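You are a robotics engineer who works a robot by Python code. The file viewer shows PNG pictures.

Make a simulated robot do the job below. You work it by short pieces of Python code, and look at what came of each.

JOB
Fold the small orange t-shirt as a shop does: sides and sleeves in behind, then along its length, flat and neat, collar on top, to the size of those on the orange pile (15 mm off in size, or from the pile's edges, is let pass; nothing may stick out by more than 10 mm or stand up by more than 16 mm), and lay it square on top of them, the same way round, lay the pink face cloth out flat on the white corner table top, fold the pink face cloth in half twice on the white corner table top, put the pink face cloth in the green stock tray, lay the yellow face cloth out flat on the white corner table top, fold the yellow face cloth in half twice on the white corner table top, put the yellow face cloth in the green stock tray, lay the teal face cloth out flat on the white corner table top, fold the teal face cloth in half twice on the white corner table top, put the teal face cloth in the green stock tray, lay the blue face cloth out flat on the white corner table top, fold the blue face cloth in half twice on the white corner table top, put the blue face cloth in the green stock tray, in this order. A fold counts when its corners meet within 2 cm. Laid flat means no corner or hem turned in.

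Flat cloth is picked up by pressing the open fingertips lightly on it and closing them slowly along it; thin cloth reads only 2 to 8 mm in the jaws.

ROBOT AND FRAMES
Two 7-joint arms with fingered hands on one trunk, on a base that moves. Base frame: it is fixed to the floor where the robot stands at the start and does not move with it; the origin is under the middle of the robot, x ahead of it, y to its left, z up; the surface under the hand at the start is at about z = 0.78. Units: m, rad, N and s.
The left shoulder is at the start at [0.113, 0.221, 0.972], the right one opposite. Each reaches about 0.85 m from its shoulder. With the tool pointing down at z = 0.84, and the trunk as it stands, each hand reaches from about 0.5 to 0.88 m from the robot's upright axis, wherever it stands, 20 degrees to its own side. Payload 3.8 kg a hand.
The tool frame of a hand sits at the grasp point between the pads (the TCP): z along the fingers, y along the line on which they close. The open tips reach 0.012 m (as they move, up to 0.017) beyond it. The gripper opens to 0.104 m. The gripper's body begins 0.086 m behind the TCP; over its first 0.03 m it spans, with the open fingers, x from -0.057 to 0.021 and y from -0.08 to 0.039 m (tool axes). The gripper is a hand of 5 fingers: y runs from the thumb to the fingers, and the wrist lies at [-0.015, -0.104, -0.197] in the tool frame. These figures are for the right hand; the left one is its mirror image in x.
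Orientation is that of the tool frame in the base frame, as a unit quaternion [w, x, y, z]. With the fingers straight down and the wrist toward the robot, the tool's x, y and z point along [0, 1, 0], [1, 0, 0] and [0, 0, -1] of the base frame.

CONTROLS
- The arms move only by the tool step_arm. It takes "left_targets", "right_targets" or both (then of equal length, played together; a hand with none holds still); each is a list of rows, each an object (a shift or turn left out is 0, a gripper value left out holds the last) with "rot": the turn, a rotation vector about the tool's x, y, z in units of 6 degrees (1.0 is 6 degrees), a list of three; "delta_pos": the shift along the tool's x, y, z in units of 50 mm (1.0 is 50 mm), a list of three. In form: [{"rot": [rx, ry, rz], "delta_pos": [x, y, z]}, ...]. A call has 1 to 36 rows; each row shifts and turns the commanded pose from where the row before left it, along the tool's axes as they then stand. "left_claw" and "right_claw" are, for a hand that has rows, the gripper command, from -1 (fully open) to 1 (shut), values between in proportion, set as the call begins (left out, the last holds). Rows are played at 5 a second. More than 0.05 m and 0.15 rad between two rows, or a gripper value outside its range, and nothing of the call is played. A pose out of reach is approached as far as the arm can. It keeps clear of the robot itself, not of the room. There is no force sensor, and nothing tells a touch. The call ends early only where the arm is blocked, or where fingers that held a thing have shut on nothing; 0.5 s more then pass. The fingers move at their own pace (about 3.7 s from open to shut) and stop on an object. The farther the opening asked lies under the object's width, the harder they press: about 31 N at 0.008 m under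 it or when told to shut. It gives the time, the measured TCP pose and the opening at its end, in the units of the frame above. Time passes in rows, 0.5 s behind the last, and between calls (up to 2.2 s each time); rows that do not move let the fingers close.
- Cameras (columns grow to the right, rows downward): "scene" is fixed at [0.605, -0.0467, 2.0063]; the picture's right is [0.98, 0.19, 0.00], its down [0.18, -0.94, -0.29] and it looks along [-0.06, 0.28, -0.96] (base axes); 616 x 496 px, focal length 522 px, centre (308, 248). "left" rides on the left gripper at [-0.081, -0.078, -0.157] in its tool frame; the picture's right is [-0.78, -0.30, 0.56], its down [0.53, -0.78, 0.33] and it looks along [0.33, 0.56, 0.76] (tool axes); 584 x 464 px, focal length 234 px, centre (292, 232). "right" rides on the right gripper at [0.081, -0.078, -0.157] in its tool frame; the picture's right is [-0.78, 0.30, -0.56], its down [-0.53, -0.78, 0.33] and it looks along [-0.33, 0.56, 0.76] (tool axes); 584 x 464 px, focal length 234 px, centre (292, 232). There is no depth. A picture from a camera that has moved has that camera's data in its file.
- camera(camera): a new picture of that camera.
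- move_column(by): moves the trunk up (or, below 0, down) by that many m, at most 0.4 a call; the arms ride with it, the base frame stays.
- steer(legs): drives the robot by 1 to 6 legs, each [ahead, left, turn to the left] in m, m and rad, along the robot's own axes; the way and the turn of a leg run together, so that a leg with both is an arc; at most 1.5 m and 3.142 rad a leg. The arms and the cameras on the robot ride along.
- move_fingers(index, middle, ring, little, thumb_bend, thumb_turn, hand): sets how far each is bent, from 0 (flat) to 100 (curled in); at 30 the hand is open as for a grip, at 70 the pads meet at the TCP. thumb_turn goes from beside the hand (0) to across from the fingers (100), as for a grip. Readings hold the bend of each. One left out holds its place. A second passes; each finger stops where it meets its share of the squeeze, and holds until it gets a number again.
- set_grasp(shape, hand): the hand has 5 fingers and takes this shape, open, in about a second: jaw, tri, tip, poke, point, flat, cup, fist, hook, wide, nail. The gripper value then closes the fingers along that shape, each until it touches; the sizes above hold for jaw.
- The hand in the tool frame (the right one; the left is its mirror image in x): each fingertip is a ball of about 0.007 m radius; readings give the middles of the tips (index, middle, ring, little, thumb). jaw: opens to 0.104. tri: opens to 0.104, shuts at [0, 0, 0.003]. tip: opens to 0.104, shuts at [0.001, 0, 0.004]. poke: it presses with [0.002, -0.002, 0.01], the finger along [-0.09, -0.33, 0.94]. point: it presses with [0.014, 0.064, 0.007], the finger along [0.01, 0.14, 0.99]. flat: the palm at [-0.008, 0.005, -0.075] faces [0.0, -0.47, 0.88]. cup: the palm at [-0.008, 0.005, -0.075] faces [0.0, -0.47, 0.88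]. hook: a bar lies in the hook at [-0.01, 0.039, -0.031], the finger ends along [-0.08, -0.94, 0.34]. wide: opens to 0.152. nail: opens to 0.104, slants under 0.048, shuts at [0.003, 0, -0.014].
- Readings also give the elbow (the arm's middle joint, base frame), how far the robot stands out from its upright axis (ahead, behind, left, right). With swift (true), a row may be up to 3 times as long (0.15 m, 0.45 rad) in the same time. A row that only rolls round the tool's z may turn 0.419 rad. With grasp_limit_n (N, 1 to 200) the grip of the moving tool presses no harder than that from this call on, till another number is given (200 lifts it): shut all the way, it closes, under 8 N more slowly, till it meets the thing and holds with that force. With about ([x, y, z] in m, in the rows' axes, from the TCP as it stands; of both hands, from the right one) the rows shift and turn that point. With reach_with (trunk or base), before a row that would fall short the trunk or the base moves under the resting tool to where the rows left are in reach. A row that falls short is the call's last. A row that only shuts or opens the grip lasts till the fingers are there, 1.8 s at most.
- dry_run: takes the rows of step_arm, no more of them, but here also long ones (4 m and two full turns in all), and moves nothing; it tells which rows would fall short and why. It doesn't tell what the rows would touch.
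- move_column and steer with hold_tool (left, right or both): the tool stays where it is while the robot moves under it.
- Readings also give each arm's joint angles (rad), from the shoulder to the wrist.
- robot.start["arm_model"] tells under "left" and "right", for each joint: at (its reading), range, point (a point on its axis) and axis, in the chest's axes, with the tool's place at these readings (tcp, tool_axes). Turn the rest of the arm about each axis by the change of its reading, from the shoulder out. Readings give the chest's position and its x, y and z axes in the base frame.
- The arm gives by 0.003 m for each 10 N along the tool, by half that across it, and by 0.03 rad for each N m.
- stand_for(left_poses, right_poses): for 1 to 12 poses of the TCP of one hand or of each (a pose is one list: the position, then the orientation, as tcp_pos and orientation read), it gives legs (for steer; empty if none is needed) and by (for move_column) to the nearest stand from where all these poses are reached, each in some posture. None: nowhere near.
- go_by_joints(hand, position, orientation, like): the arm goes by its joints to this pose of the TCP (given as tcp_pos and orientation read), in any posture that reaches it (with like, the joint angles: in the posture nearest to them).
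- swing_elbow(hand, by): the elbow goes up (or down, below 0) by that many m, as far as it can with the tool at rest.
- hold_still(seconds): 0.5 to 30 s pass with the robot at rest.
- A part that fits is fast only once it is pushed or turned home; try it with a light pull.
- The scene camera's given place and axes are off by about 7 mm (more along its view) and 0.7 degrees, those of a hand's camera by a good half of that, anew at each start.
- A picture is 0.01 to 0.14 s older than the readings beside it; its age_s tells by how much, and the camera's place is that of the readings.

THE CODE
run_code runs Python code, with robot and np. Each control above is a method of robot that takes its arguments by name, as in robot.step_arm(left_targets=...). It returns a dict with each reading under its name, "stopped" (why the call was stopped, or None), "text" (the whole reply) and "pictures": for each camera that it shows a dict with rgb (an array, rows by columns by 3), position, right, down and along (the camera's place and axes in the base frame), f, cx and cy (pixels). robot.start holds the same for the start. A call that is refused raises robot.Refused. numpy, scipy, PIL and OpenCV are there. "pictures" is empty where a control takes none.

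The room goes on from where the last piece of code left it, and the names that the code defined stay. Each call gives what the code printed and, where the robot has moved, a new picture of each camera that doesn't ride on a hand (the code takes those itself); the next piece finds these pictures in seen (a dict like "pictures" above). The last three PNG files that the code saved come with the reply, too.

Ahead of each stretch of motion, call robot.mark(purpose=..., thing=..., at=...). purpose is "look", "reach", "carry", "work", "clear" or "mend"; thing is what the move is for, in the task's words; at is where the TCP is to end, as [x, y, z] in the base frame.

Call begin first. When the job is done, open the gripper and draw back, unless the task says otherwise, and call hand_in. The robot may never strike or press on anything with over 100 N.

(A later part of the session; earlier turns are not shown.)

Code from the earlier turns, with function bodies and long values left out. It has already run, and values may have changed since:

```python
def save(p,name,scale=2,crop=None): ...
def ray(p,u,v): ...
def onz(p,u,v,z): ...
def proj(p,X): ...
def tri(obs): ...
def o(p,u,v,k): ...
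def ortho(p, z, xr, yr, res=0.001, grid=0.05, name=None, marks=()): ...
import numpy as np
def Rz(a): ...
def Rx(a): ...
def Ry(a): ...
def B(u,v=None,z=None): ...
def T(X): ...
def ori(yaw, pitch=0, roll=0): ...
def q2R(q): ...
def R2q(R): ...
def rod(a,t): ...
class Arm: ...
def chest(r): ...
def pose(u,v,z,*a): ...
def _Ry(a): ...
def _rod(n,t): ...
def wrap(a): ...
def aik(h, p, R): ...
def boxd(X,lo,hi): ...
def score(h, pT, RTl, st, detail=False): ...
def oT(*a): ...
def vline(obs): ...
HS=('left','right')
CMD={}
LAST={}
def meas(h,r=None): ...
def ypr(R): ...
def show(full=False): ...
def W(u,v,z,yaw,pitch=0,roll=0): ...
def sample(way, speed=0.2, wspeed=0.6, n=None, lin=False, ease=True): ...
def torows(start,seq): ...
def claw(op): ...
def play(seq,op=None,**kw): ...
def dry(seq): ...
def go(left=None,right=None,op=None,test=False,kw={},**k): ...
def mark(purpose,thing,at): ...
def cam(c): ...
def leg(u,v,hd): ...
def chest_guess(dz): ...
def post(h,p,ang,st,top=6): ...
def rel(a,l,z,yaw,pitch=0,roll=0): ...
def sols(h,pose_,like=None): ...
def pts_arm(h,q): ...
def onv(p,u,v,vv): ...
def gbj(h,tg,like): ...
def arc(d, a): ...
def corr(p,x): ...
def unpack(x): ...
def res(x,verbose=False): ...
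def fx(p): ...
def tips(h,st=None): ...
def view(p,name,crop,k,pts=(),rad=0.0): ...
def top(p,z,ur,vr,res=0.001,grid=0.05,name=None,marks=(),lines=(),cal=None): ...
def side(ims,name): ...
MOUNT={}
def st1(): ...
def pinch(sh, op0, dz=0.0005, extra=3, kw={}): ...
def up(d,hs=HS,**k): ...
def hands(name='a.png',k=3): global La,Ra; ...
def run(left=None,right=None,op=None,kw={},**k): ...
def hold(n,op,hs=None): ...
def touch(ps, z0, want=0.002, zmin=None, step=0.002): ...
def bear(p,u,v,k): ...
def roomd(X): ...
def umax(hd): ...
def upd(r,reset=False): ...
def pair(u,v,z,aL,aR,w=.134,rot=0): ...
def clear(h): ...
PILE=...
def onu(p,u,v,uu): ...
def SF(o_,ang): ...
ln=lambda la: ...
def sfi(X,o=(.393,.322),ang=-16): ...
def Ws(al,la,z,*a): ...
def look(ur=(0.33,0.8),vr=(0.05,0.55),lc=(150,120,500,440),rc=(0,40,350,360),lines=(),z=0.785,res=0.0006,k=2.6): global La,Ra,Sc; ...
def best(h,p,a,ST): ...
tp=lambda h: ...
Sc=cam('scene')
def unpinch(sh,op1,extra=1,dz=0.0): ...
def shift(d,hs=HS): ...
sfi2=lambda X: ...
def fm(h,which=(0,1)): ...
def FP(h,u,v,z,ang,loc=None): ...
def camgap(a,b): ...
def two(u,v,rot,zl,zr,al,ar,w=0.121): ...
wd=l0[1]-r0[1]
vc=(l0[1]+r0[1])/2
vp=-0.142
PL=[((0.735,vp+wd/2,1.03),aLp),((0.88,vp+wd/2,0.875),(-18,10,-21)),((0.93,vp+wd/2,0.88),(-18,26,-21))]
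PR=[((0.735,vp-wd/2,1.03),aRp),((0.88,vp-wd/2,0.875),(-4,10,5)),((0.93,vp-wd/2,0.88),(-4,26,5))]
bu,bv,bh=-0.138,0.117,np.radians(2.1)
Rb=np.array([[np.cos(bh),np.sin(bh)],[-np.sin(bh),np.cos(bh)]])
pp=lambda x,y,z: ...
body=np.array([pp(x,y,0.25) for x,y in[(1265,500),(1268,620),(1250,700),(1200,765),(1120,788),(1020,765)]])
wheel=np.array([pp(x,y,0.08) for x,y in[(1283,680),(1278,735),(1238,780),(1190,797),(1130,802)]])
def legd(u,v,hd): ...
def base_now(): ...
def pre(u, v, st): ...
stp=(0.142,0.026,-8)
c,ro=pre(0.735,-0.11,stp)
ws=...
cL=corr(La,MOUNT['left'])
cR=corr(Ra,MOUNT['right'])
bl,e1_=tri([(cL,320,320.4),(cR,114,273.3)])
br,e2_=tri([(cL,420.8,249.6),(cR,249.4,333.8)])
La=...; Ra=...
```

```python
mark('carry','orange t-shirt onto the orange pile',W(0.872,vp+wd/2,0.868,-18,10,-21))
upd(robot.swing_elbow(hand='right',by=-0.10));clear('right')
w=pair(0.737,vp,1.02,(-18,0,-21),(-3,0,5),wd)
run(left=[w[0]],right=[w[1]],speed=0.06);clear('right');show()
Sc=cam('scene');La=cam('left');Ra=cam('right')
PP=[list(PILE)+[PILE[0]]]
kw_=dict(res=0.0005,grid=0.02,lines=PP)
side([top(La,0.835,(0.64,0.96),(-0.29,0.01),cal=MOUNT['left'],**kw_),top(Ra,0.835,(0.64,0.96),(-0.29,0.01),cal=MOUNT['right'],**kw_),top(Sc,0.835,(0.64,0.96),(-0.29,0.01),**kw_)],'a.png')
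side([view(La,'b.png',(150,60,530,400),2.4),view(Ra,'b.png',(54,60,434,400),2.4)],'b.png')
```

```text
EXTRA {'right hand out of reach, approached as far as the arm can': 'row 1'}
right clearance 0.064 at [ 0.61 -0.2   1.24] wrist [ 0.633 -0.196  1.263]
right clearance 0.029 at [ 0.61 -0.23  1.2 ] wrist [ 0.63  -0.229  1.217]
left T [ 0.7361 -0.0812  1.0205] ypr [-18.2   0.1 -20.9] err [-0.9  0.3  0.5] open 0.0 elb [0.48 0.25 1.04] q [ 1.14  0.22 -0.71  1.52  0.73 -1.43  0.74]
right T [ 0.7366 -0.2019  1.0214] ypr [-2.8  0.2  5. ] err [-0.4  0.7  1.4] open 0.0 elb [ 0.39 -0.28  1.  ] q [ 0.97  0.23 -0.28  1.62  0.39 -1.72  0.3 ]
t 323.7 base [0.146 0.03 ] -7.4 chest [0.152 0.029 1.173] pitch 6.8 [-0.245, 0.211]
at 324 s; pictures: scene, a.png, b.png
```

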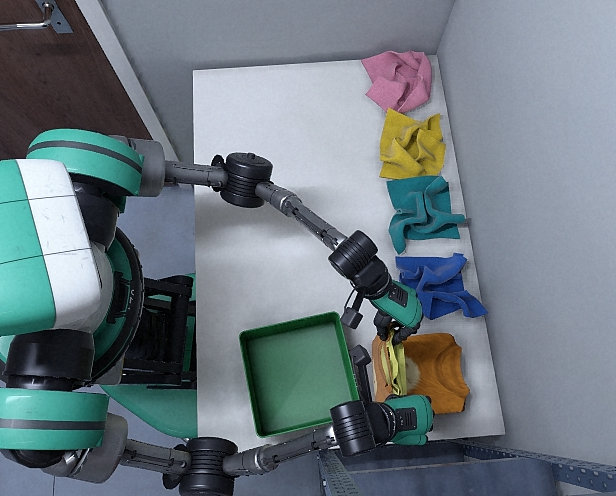

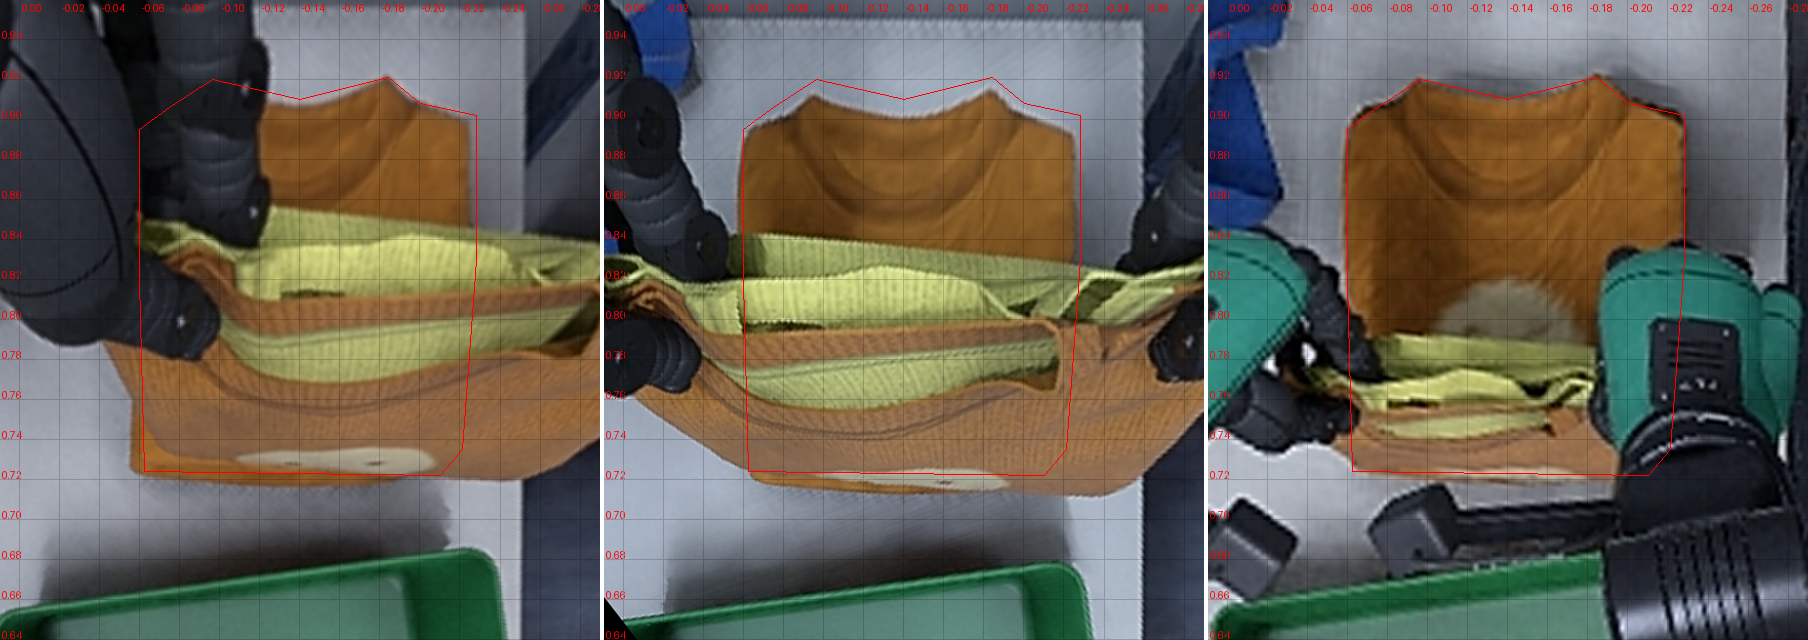

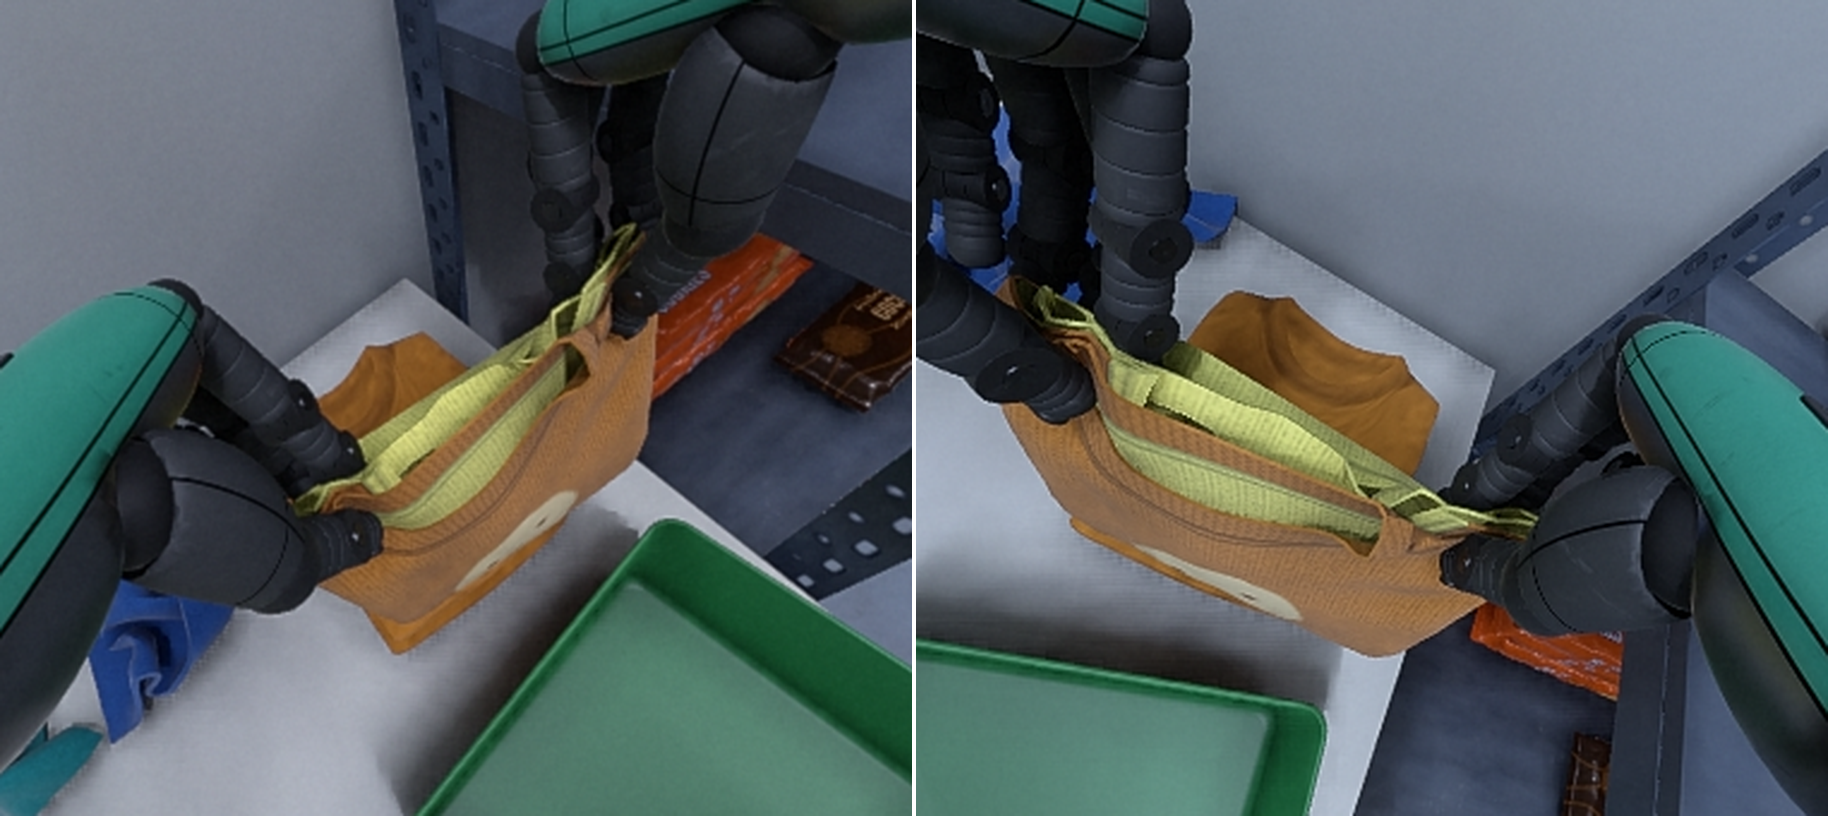

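```python
ws=[pair(0.732,vp+0.008,1.005,(-18,0,-21),(-3,0,5),wd),pair(0.735,vp+0.008,0.985,(-18,0,-21),(-3,0,5),wd),pair(0.76,vp+0.007,0.962,(-18,0,-21),(-3,0,5),wd),pair(0.795,vp+0.005,0.935,(-18,2,-21),(-3,2,5),wd)]
run(left=[w[0] for w in ws],right=[w[1] for w in ws],speed=0.05);clear('right')
def plook(z=0.845):
    global Sc,La,Ra
    Sc=cam('scene');La=cam('left');Ra=cam('right')
    kw_=dict(res=0.0005,grid=0.02,lines=PP)
    side([top(La,z,(0.66,0.98),(-0.29,0.01),cal=MOUNT['left'],**kw_),top(Ra,z,(0.66,0.98),(-0.29,0.01),cal=MOUNT['right'],**kw_),top(Sc,z,(0.66,0.98),(-0.29,0.01),**kw_)],'a.png')
    side([view(La,'b.png',(190,100,570,464),2.4),view(Ra,'b.png',(14,100,394,464),2.4)],'b.png')
plook()
```

```text
right clearance 0.03 at [ 0.57 -0.24  1.08] wrist [ 0.681 -0.224  1.128]
at 327 s; pictures: scene, a.png, b.png
```

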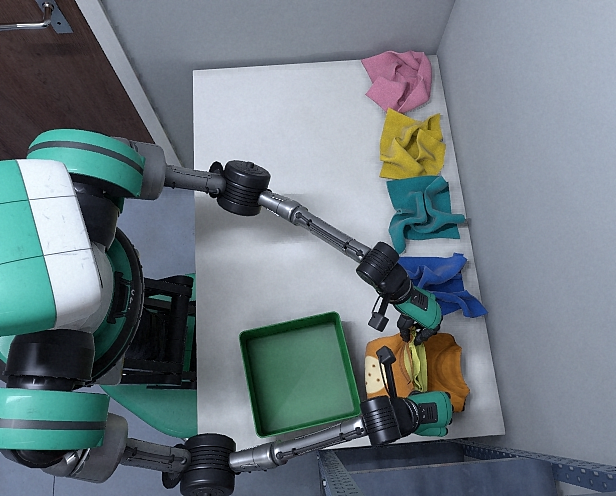

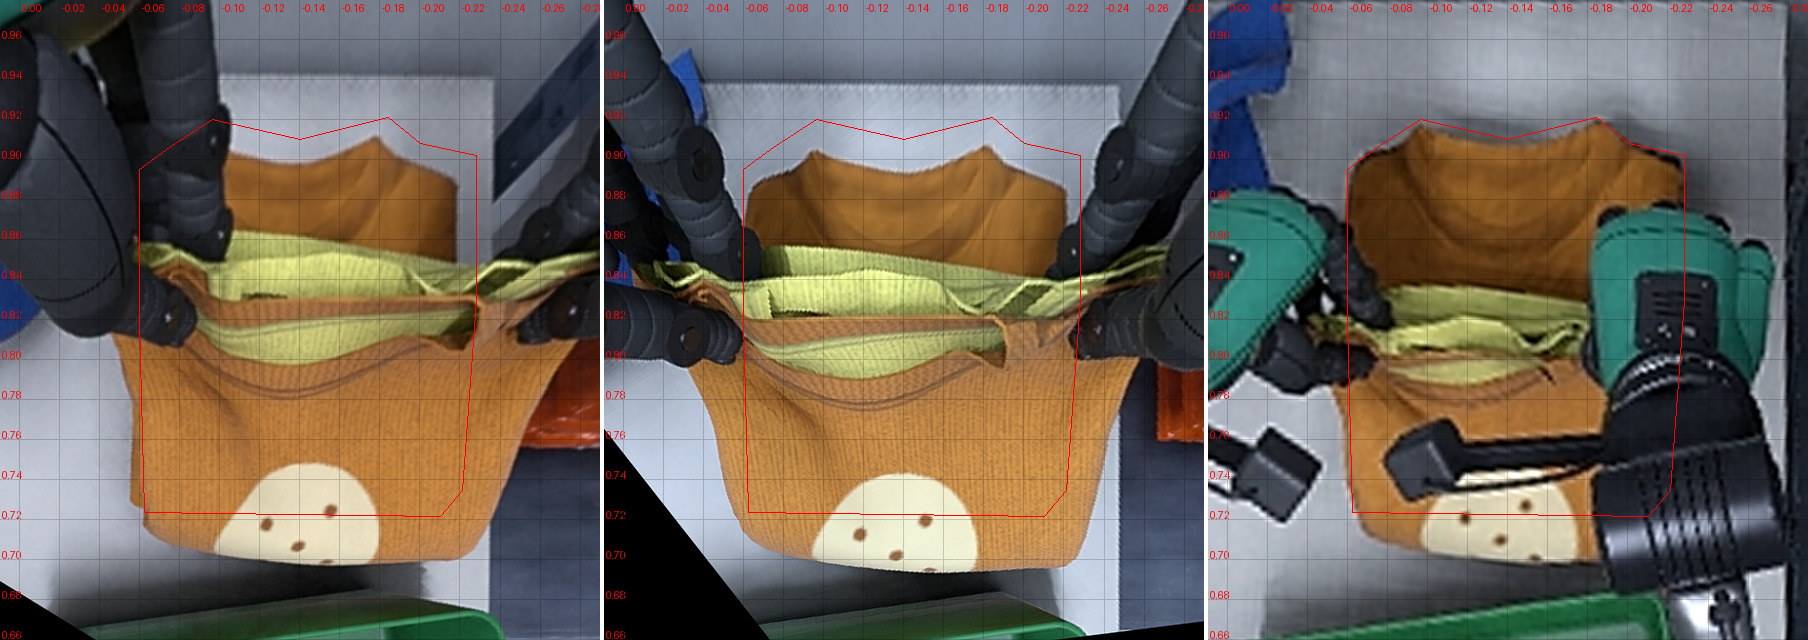

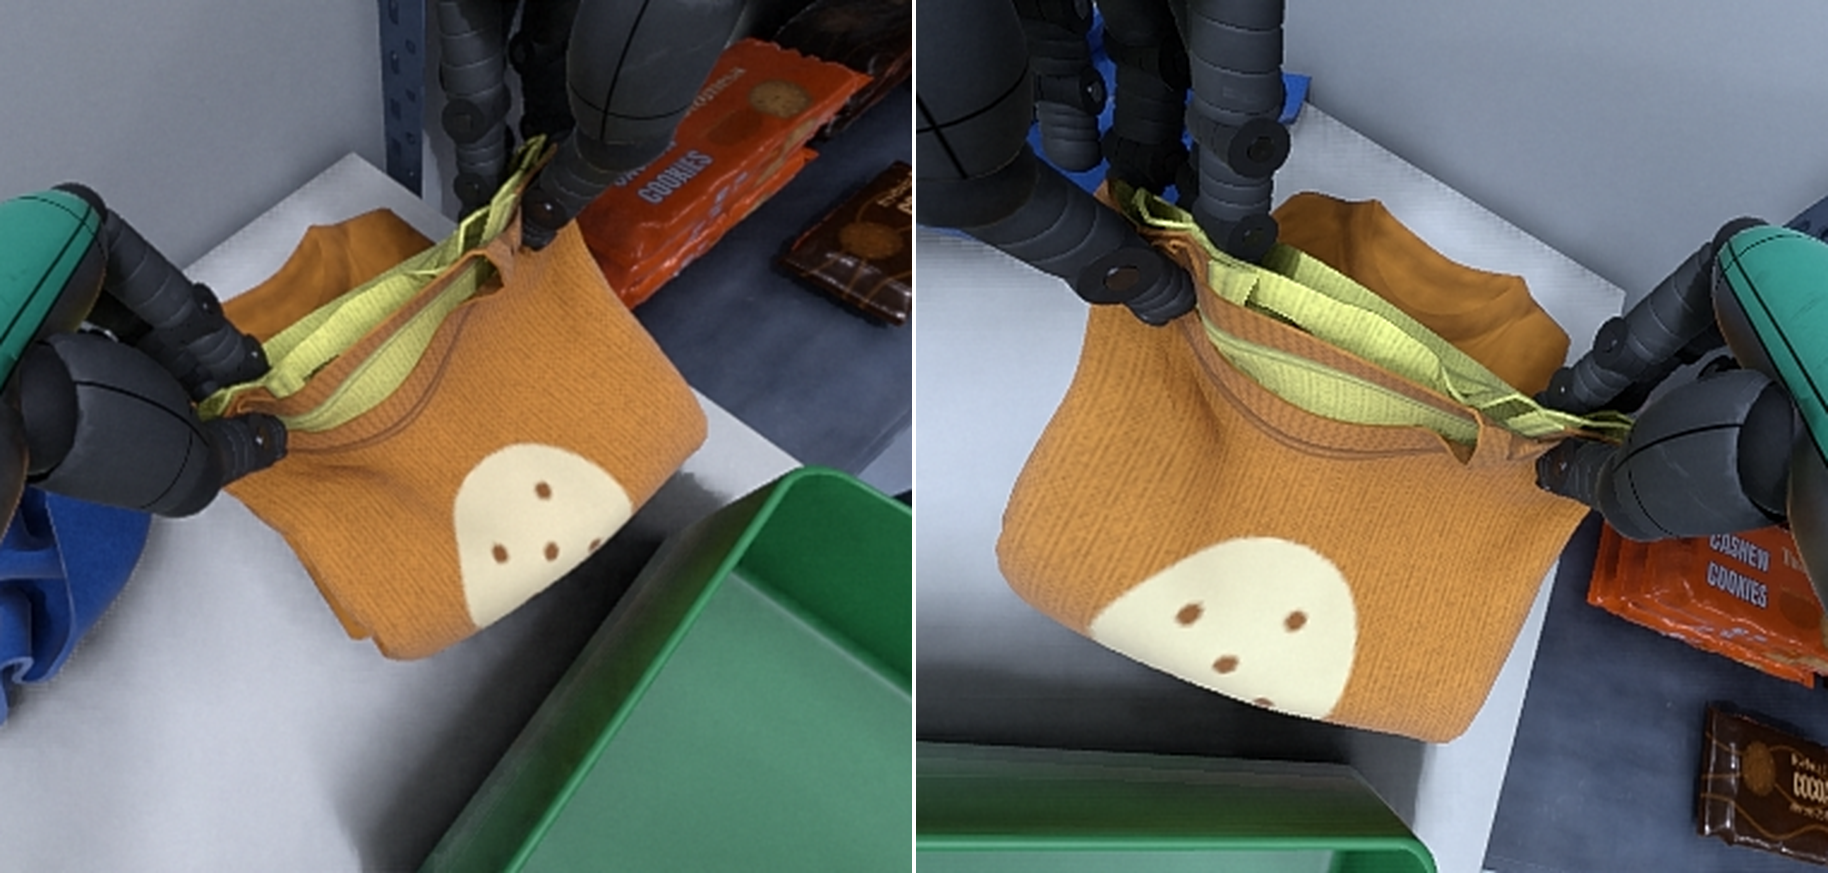

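```python
ws=[pair(0.825,vp+0.004,0.915,(-18,4,-21),(-3,4,5),wd),pair(0.85,vp+0.003,0.892,(-18,7,-21),(-3,7,5),wd)]
run(left=[w[0] for w in ws],right=[w[1] for w in ws],speed=0.04);clear('right');plook()
```

```text
right clearance 0.027 at [ 0.57 -0.25  1.05] wrist [ 0.72  -0.222  1.075]
at 330 s; pictures: scene, a.png, b.png
```

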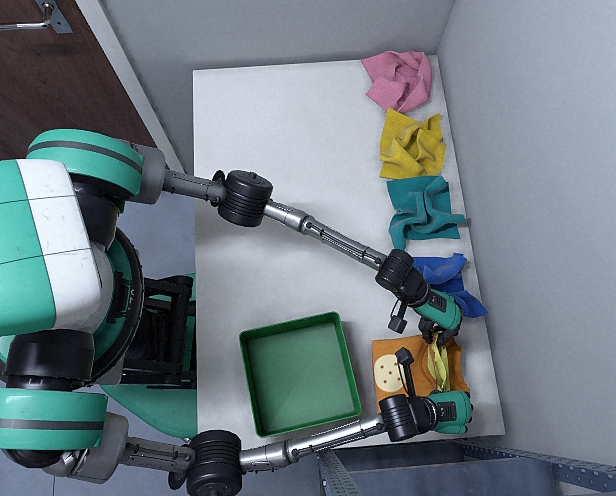

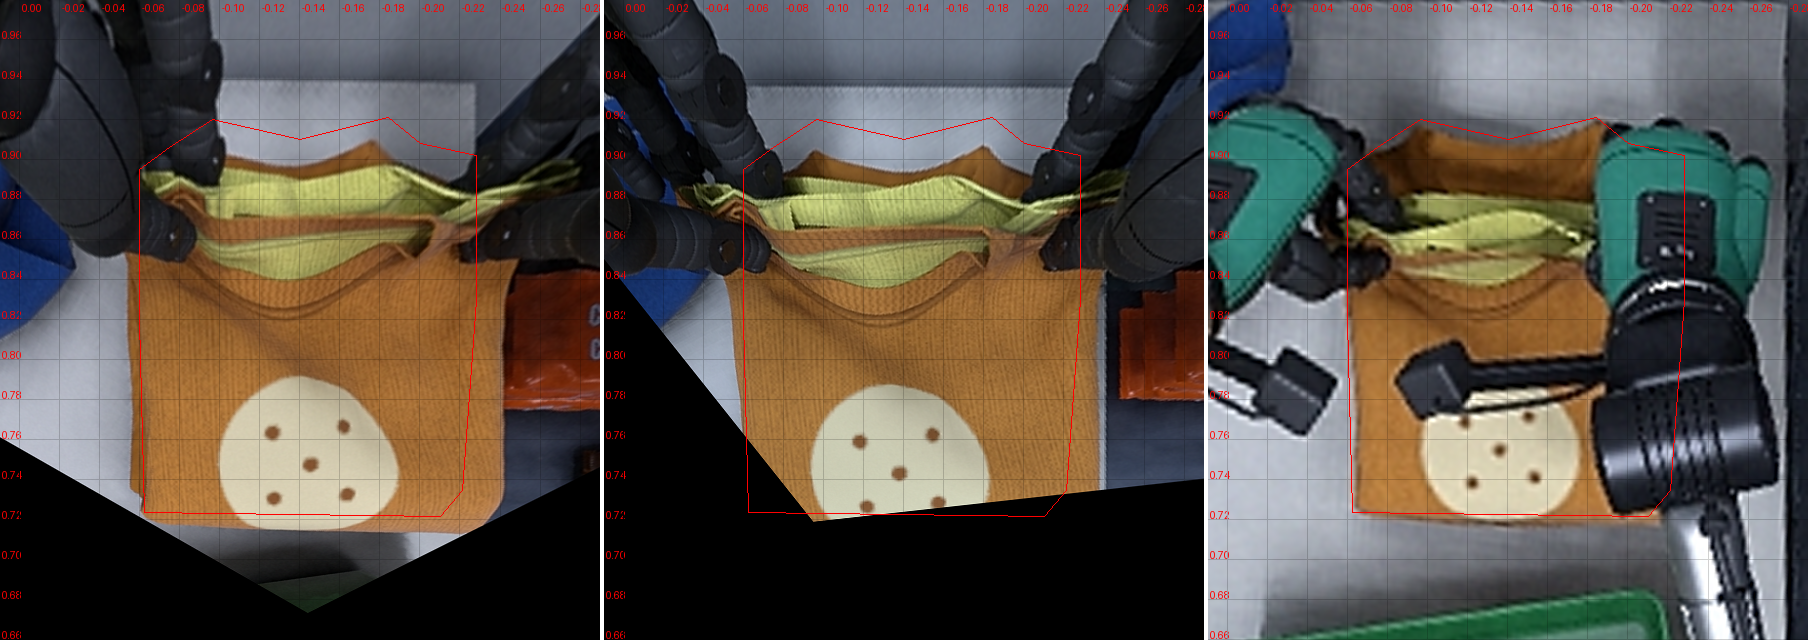

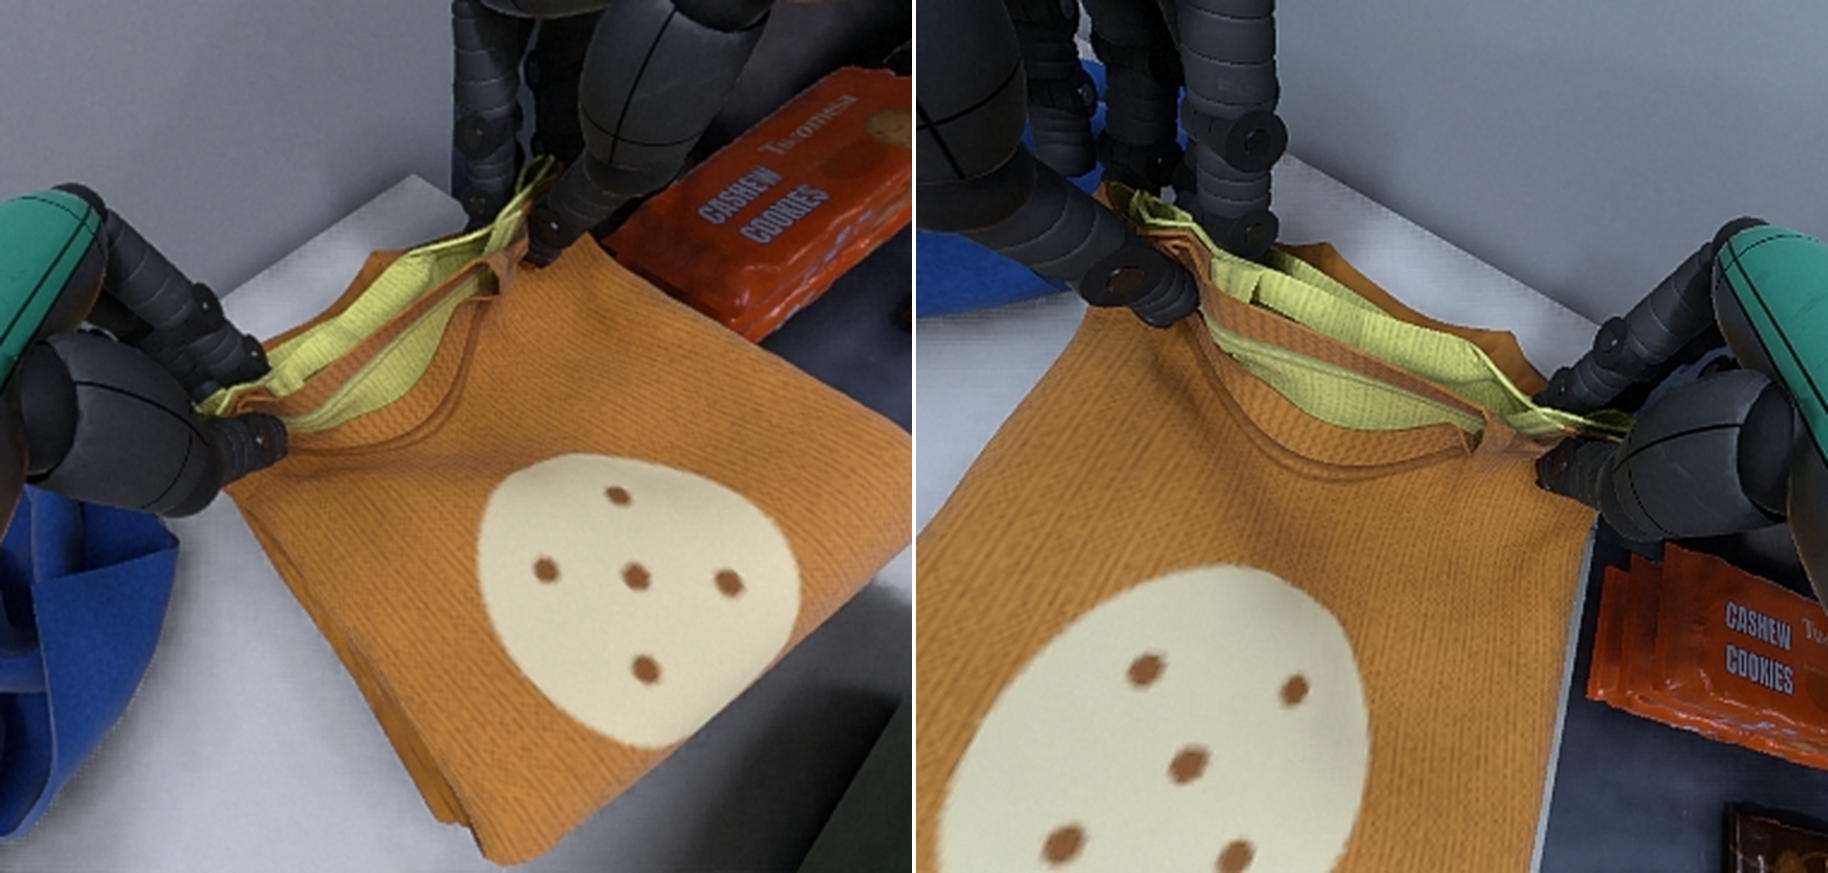

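```python
ws=[pair(0.864,vp+0.002,0.877,(-18,8,-21),(-3,8,5),wd),pair(0.876,vp+0.002,0.862,(-18,9,-21),(-3,9,5),wd)]
run(left=[w[0] for w in ws],right=[w[1] for w in ws],speed=0.03);clear('right');st1();plook(0.85)
```

```text
right clearance 0.034 at [ 0.59 -0.24  1.03] wrist [ 0.739 -0.223  1.039]
l cz 0.8620 err [-1.7  0.3  1.4] op 0.0 tipz [0.8633 0.8545 0.8592] b [70.0, 70.0, 72.0, 72.0, 69.0, 100.0] | r cz 0.8620 err [-0.7  1.3  0.8] op 0.0 tipz [0.8594 0.8572 0.8567] b [70.0, 67.0, 72.0, 72.0, 70.0, 100.0]
at 333 s; pictures: scene, a.png, b.png
```

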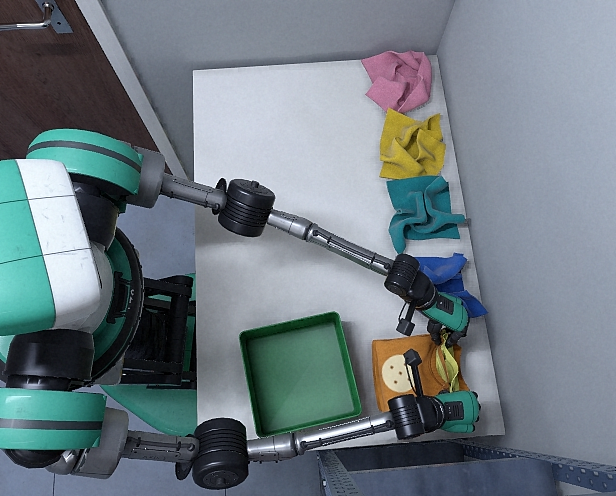

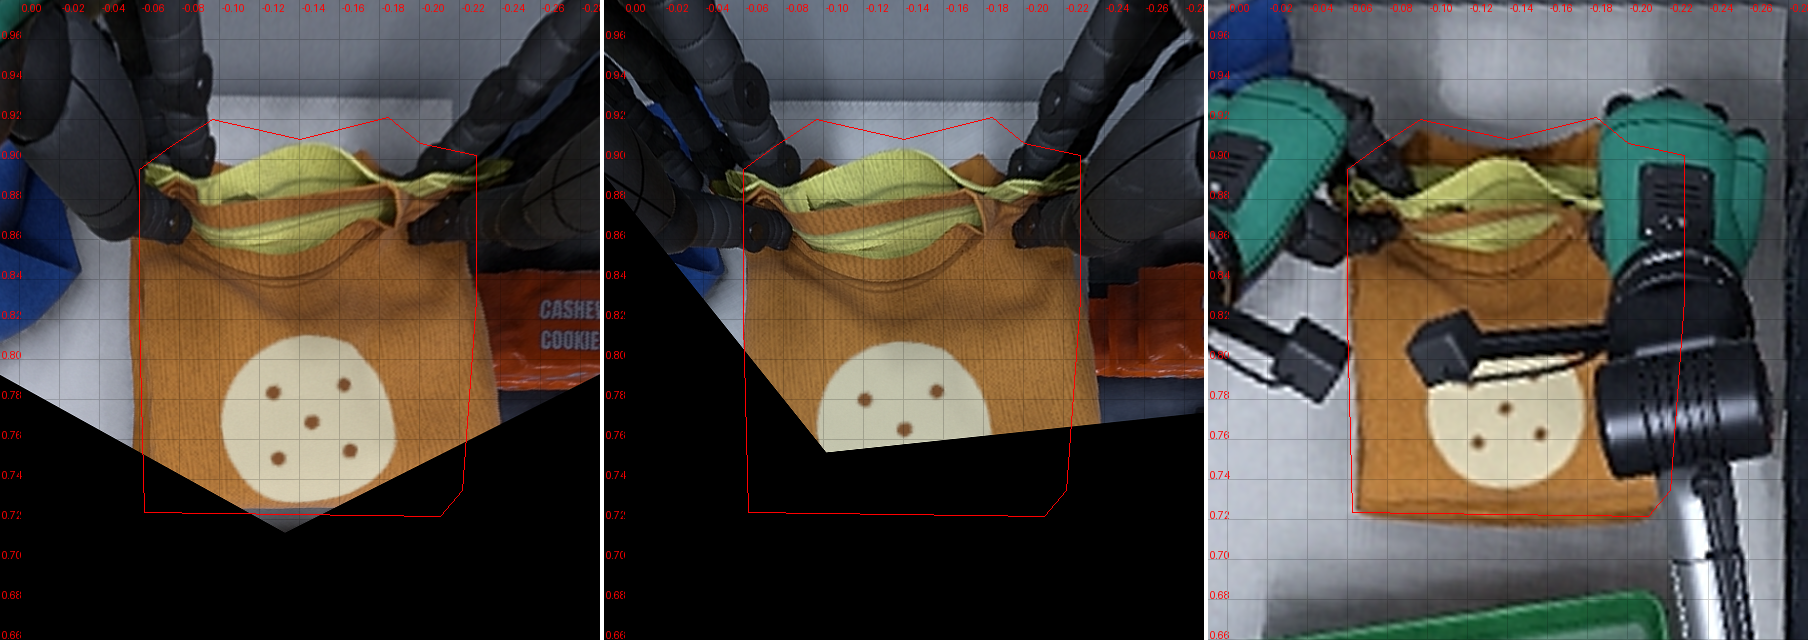

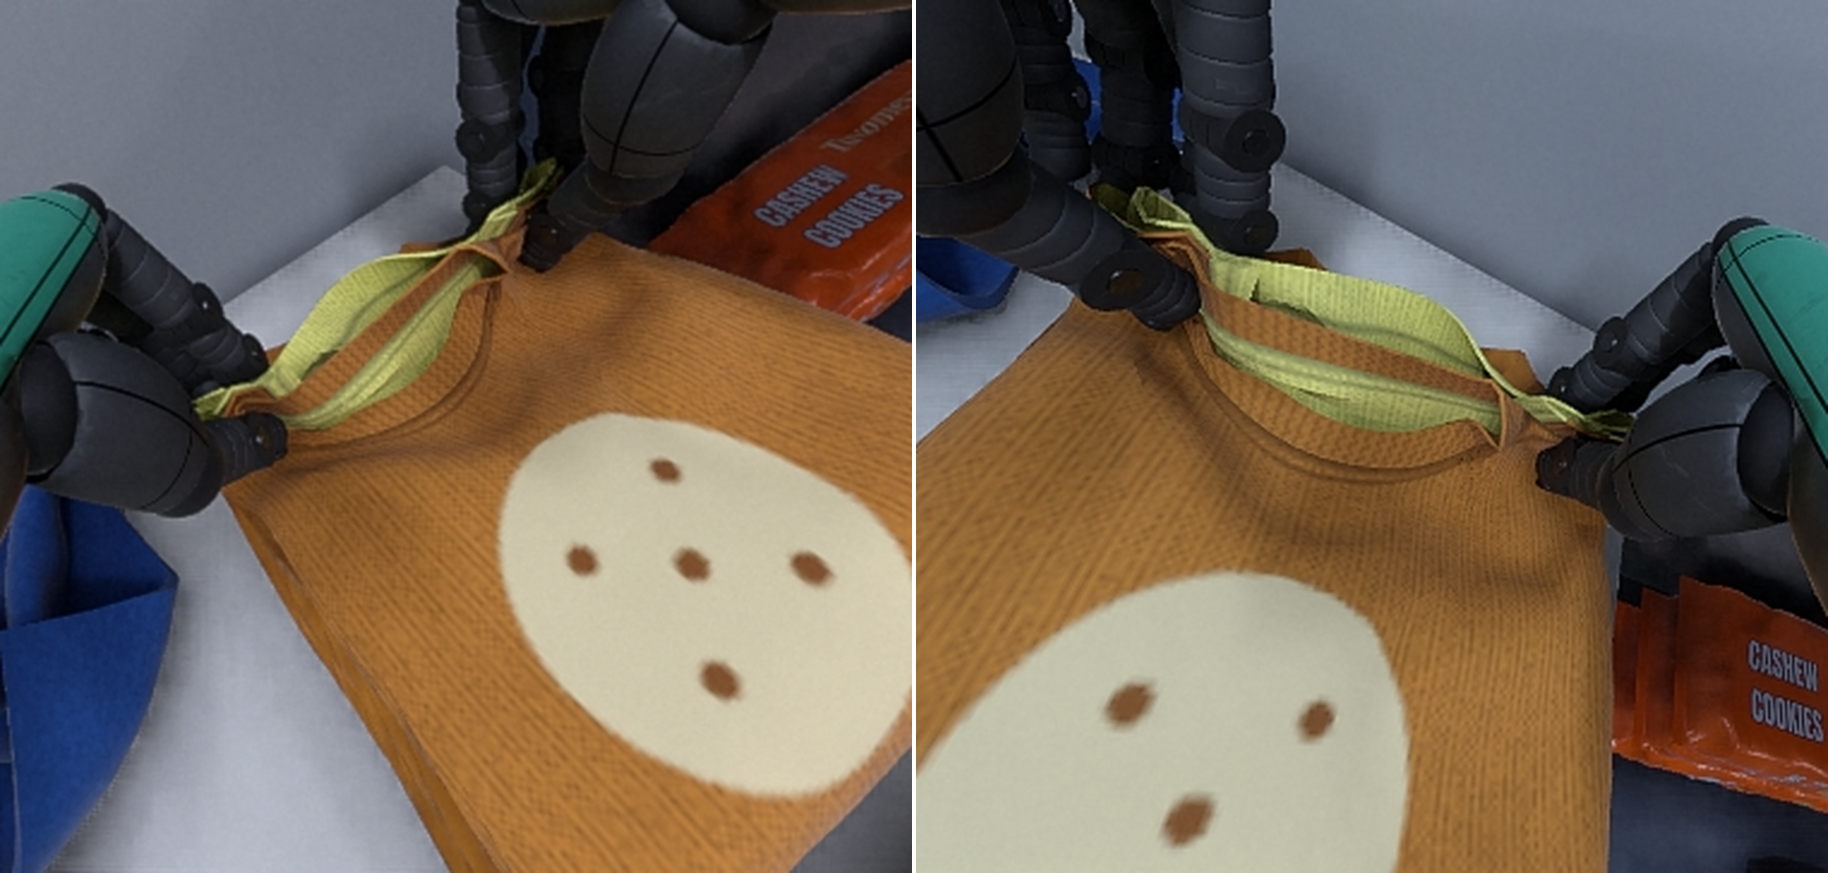

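```python
mark('clear','orange t-shirt: let go on the pile',W(0.895,vp+wd/2,0.868,-18,15,-21))
n=8;seq={}
for h,an in(('left',(-18,15,-21)),('right',(-3,15,5))):
    th=tips(h)[4];loc0=np.array(LAST[h+'_fingertips'][4]);loc1=loc0+[0,-0.0185,0];p0,R0=CMD[h];th=p0+R0@loc0
    seq[h]=[]
    for i in range(n):
        f=min(1,(i+1)/7);Rm=W(0,0,0,an[0],9+6*f,an[2])[1];seq[h].append((th-Rm@(loc0+(loc1-loc0)*f),Rm))
print(robot.dry_run(**{h+'_targets':torows(CMD[h],seq[h]) for h in HS})['text'][:200])
play(seq,{'left':0.04,'right':0.04});st1();clear('right');plook(0.85)
```

```text
every row is in reach
left fingertips at the last pose, as now bent (base frame): [[0.884, 0.155, 0.874], [0.887, 0.168, 0.862], [0.884, 0.182, 0.853], [0.885, 0.202, 0.852], [0.871, 0.158, 0.865]]
ri
Traceback (most recent call last):
  File "code134", line 9, in <module>
    play(seq,{'left':0.04,'right':0.04});st1();clear('right');plook(0.85)
    ~~~~^^^^^^^^^^^^^^^^^^^^^^^^^^^^^^^^
Refused: row 1 steps farther than a row can; nothing moved
at 333 s; pictures: scene
```

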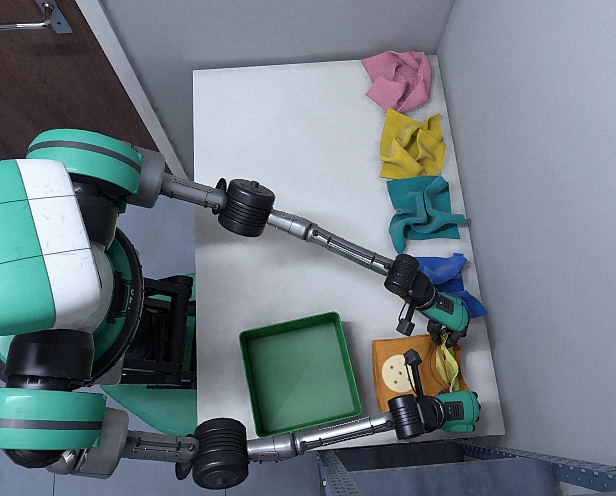

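```python
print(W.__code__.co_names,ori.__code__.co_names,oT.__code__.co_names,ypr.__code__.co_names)
USED=set()
import types
def names(c):
    s_=set(c.co_names)
    for k in c.co_consts:
        if isinstance(k,types.CodeType): s_|=names(k)
    return s_
for k,v in list(globals().items()):
    if isinstance(v,types.FunctionType) and v.__globals__ is globals(): USED|={x for x in names(v.__code__) if x in globals() and not isinstance(globals()[x],(types.FunctionType,types.ModuleType))}
print(sorted(USED));print(R0.round(3))
```

```text
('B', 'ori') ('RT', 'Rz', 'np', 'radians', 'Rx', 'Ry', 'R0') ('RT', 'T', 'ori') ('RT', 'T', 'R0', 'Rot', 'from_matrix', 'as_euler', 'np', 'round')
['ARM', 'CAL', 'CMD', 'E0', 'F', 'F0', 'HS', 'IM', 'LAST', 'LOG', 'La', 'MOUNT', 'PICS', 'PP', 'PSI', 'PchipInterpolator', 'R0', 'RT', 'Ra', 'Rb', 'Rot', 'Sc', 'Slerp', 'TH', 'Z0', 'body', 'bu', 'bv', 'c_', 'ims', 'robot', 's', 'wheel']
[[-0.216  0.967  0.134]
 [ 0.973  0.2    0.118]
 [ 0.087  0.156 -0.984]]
at 333 s; pictures: none, as the robot has not moved
```

```python
R0=np.array([[0.,1,0],[1,0,0],[0,0,-1]])
assert np.abs(W(0,0,0,-18,9,-21)[1]-CMD['left'][1]).max()<0.01
def open_thumb_still(ang,op1,n=8):
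    seq={}
    for h,(y_,p_a,p_b,r_) in ang.items():
        loc0=np.array(LAST[h+'_fingertips'][4]);loc1=loc0+[0,-(op1-0.003)/2,0];pp_,RR=CMD[h];th=pp_+RR@loc0;seq[h]=[]
        for i in range(n):
            g=min(1,(i+1)/(n-1));Rm=W(0,0,0,y_,p_a+(p_b-p_a)*g,r_)[1];seq[h].append((th-Rm@(loc0+(loc1-loc0)*g),Rm))
    t=robot.dry_run(**{h+'_targets':torows(CMD[h],seq[h]) for h in seq})['text'];assert 'every row is in reach' in t,t
    play(seq,{h:op1 for h in seq})
open_thumb_still({'left':(-18,9,15,-21),'right':(-3,9,15,5)},0.04);st1();clear('right');plook(0.85)
```

```text
l cz 0.8674 err [-1.2  0.8  0.7] op 0.0391 tipz [0.8725 0.8663 0.8591] b [54.0, 54.0, 55.0, 55.0, 55.0, 100.0] | r cz 0.8679 err [-0.4  0.6  0.7] op 0.03 tipz [0.8706 0.8691 0.8609] b [59.0, 59.0, 63.0, 63.0, 59.0, 100.0]
right clearance 0.035 at [ 0.59 -0.24  1.03] wrist [ 0.739 -0.223  1.03 ]
at 335 s; pictures: scene, a.png, b.png
```

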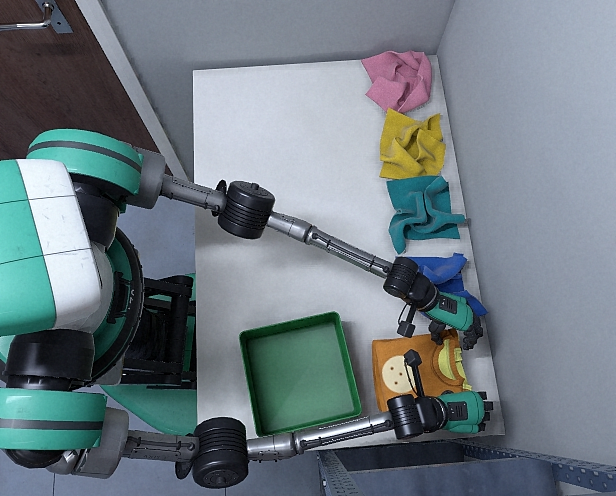

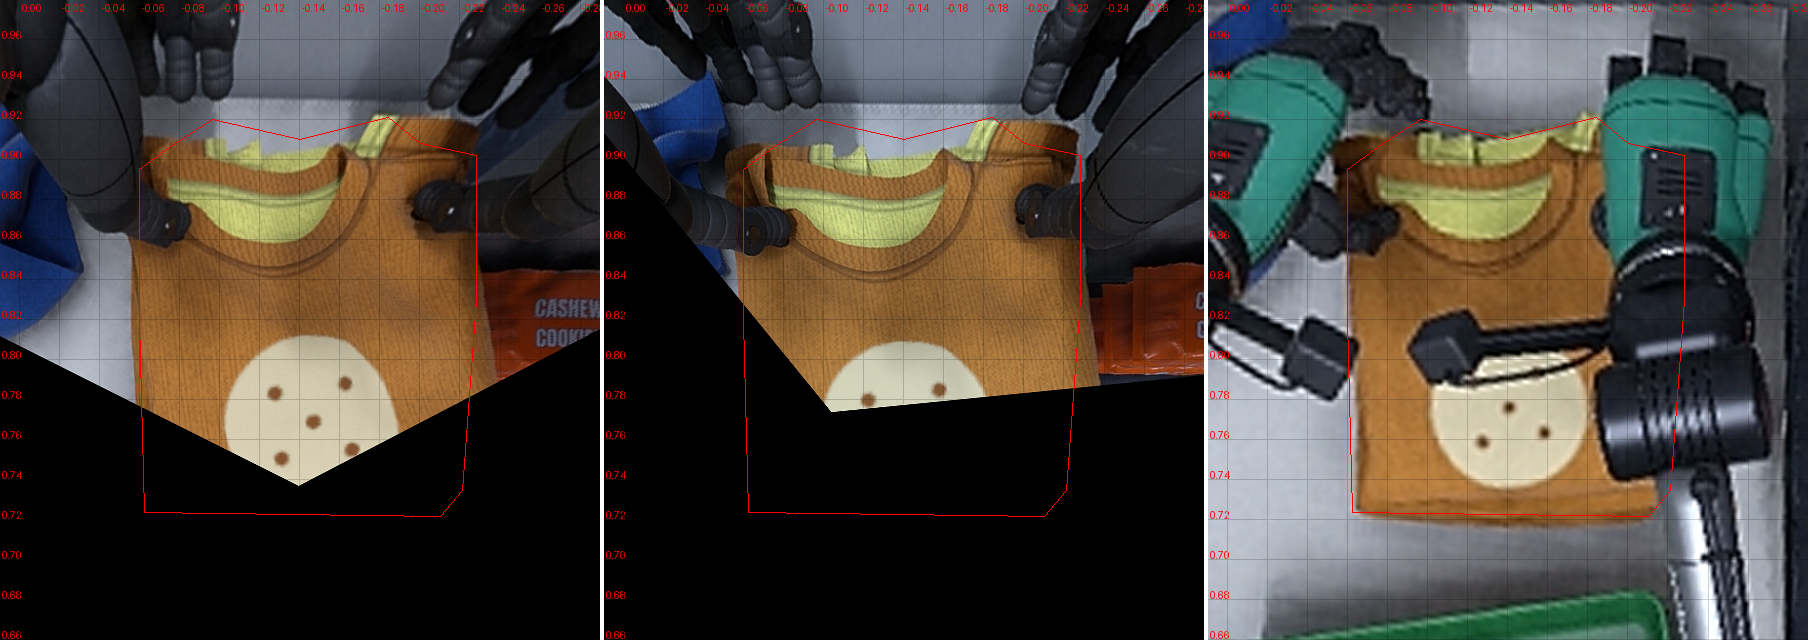

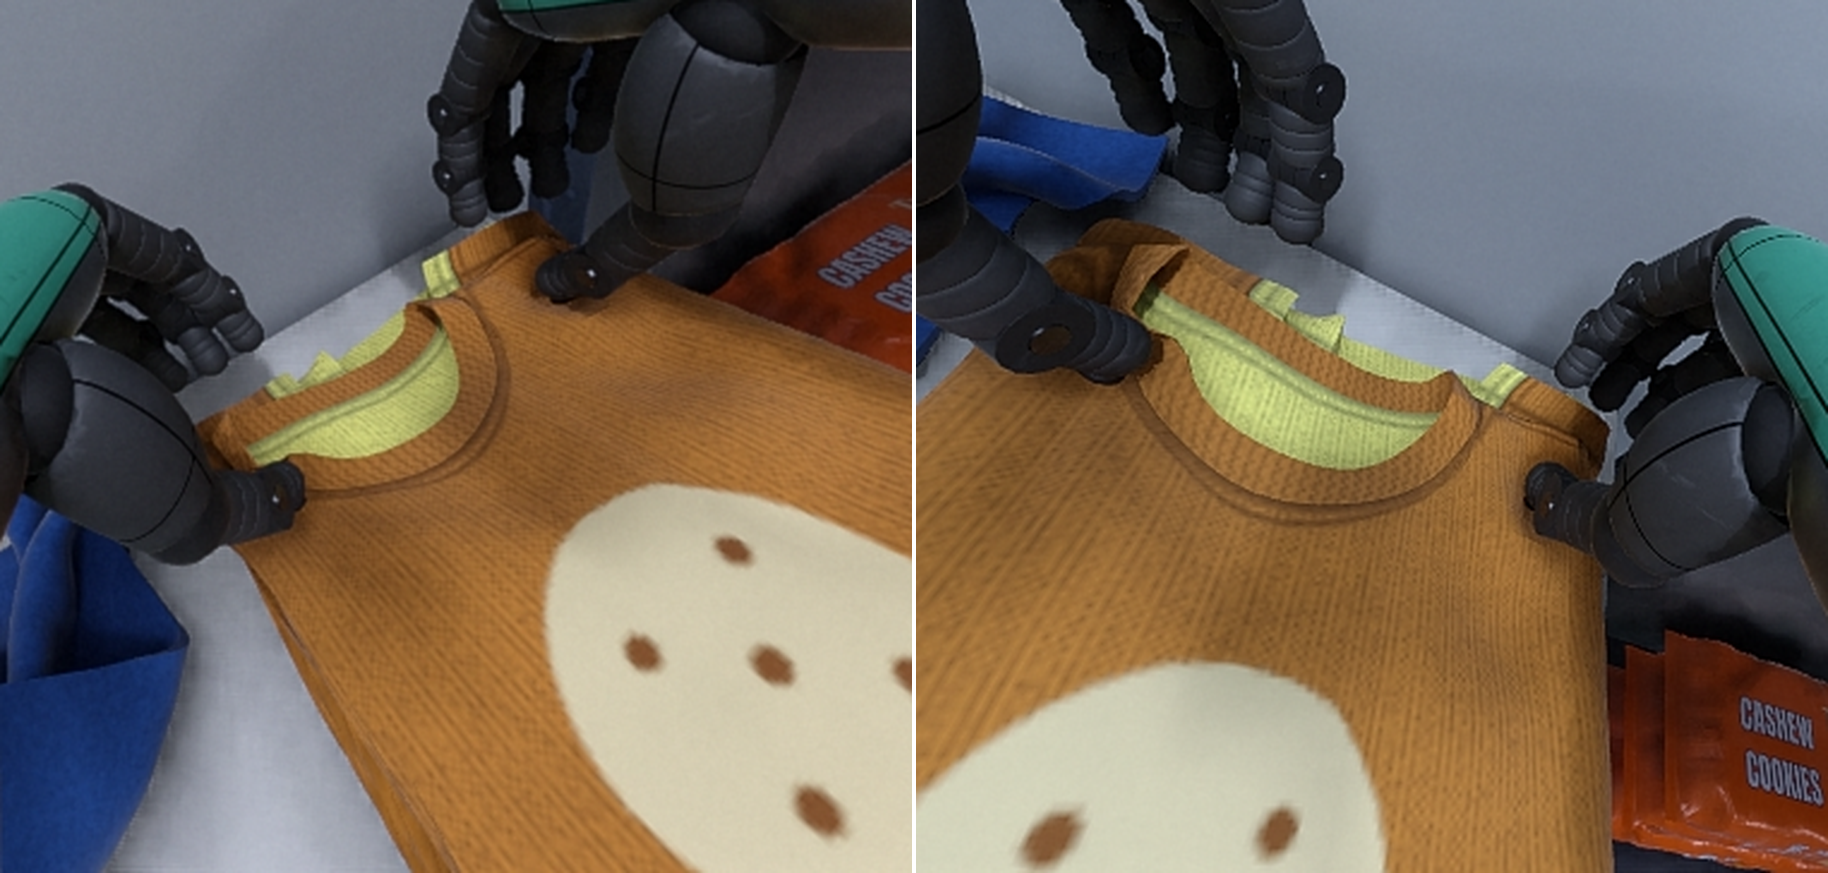

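```python
def TP(h,X,ang,k=4):
    Rm=W(0,0,0,*ang)[1];return B(np.array(X,float))-Rm@np.array(LAST[h+'_fingertips'][k]),Rm
hold(2,{'left':0.04,'right':0.04})
tl=T(tips('left')[4]);tr=T(tips('right')[4]);print(tl,tr)
mark('work','orange t-shirt: smooth the shoulders over the hem',TP('left',[tl[0]+0.015,tl[1],0.852],(-18,21,-21)))
run(left=[TP('left',[tl[0]+0.002,tl[1],0.852],(-18,17,-21)),TP('left',[tl[0]+0.014,tl[1],0.851],(-18,21,-21))],right=[TP('right',[tr[0]+0.002,tr[1],0.853],(-3,17,5)),TP('right',[tr[0]+0.014,tr[1],0.852],(-3,21,5))],speed=0.02);st1();plook(0.85)
```

```text
[ 0.86583738 -0.07766203  0.85906371] [ 0.87332271 -0.20012388  0.86127488]
l cz 0.8626 err [-2.   0.5  1.9] op 0.0394 tipz [0.8716 0.8654 0.8523] b [54.0, 54.0, 55.0, 55.0, 55.0, 100.0] | r cz 0.8613 err [-0.4  1.5  3.4] op 0.0415 tipz [0.8714 0.8697 0.8531] b [55.0, 55.0, 55.0, 55.0, 53.0, 100.0]
at 338 s; pictures: scene, a.png, b.png
```

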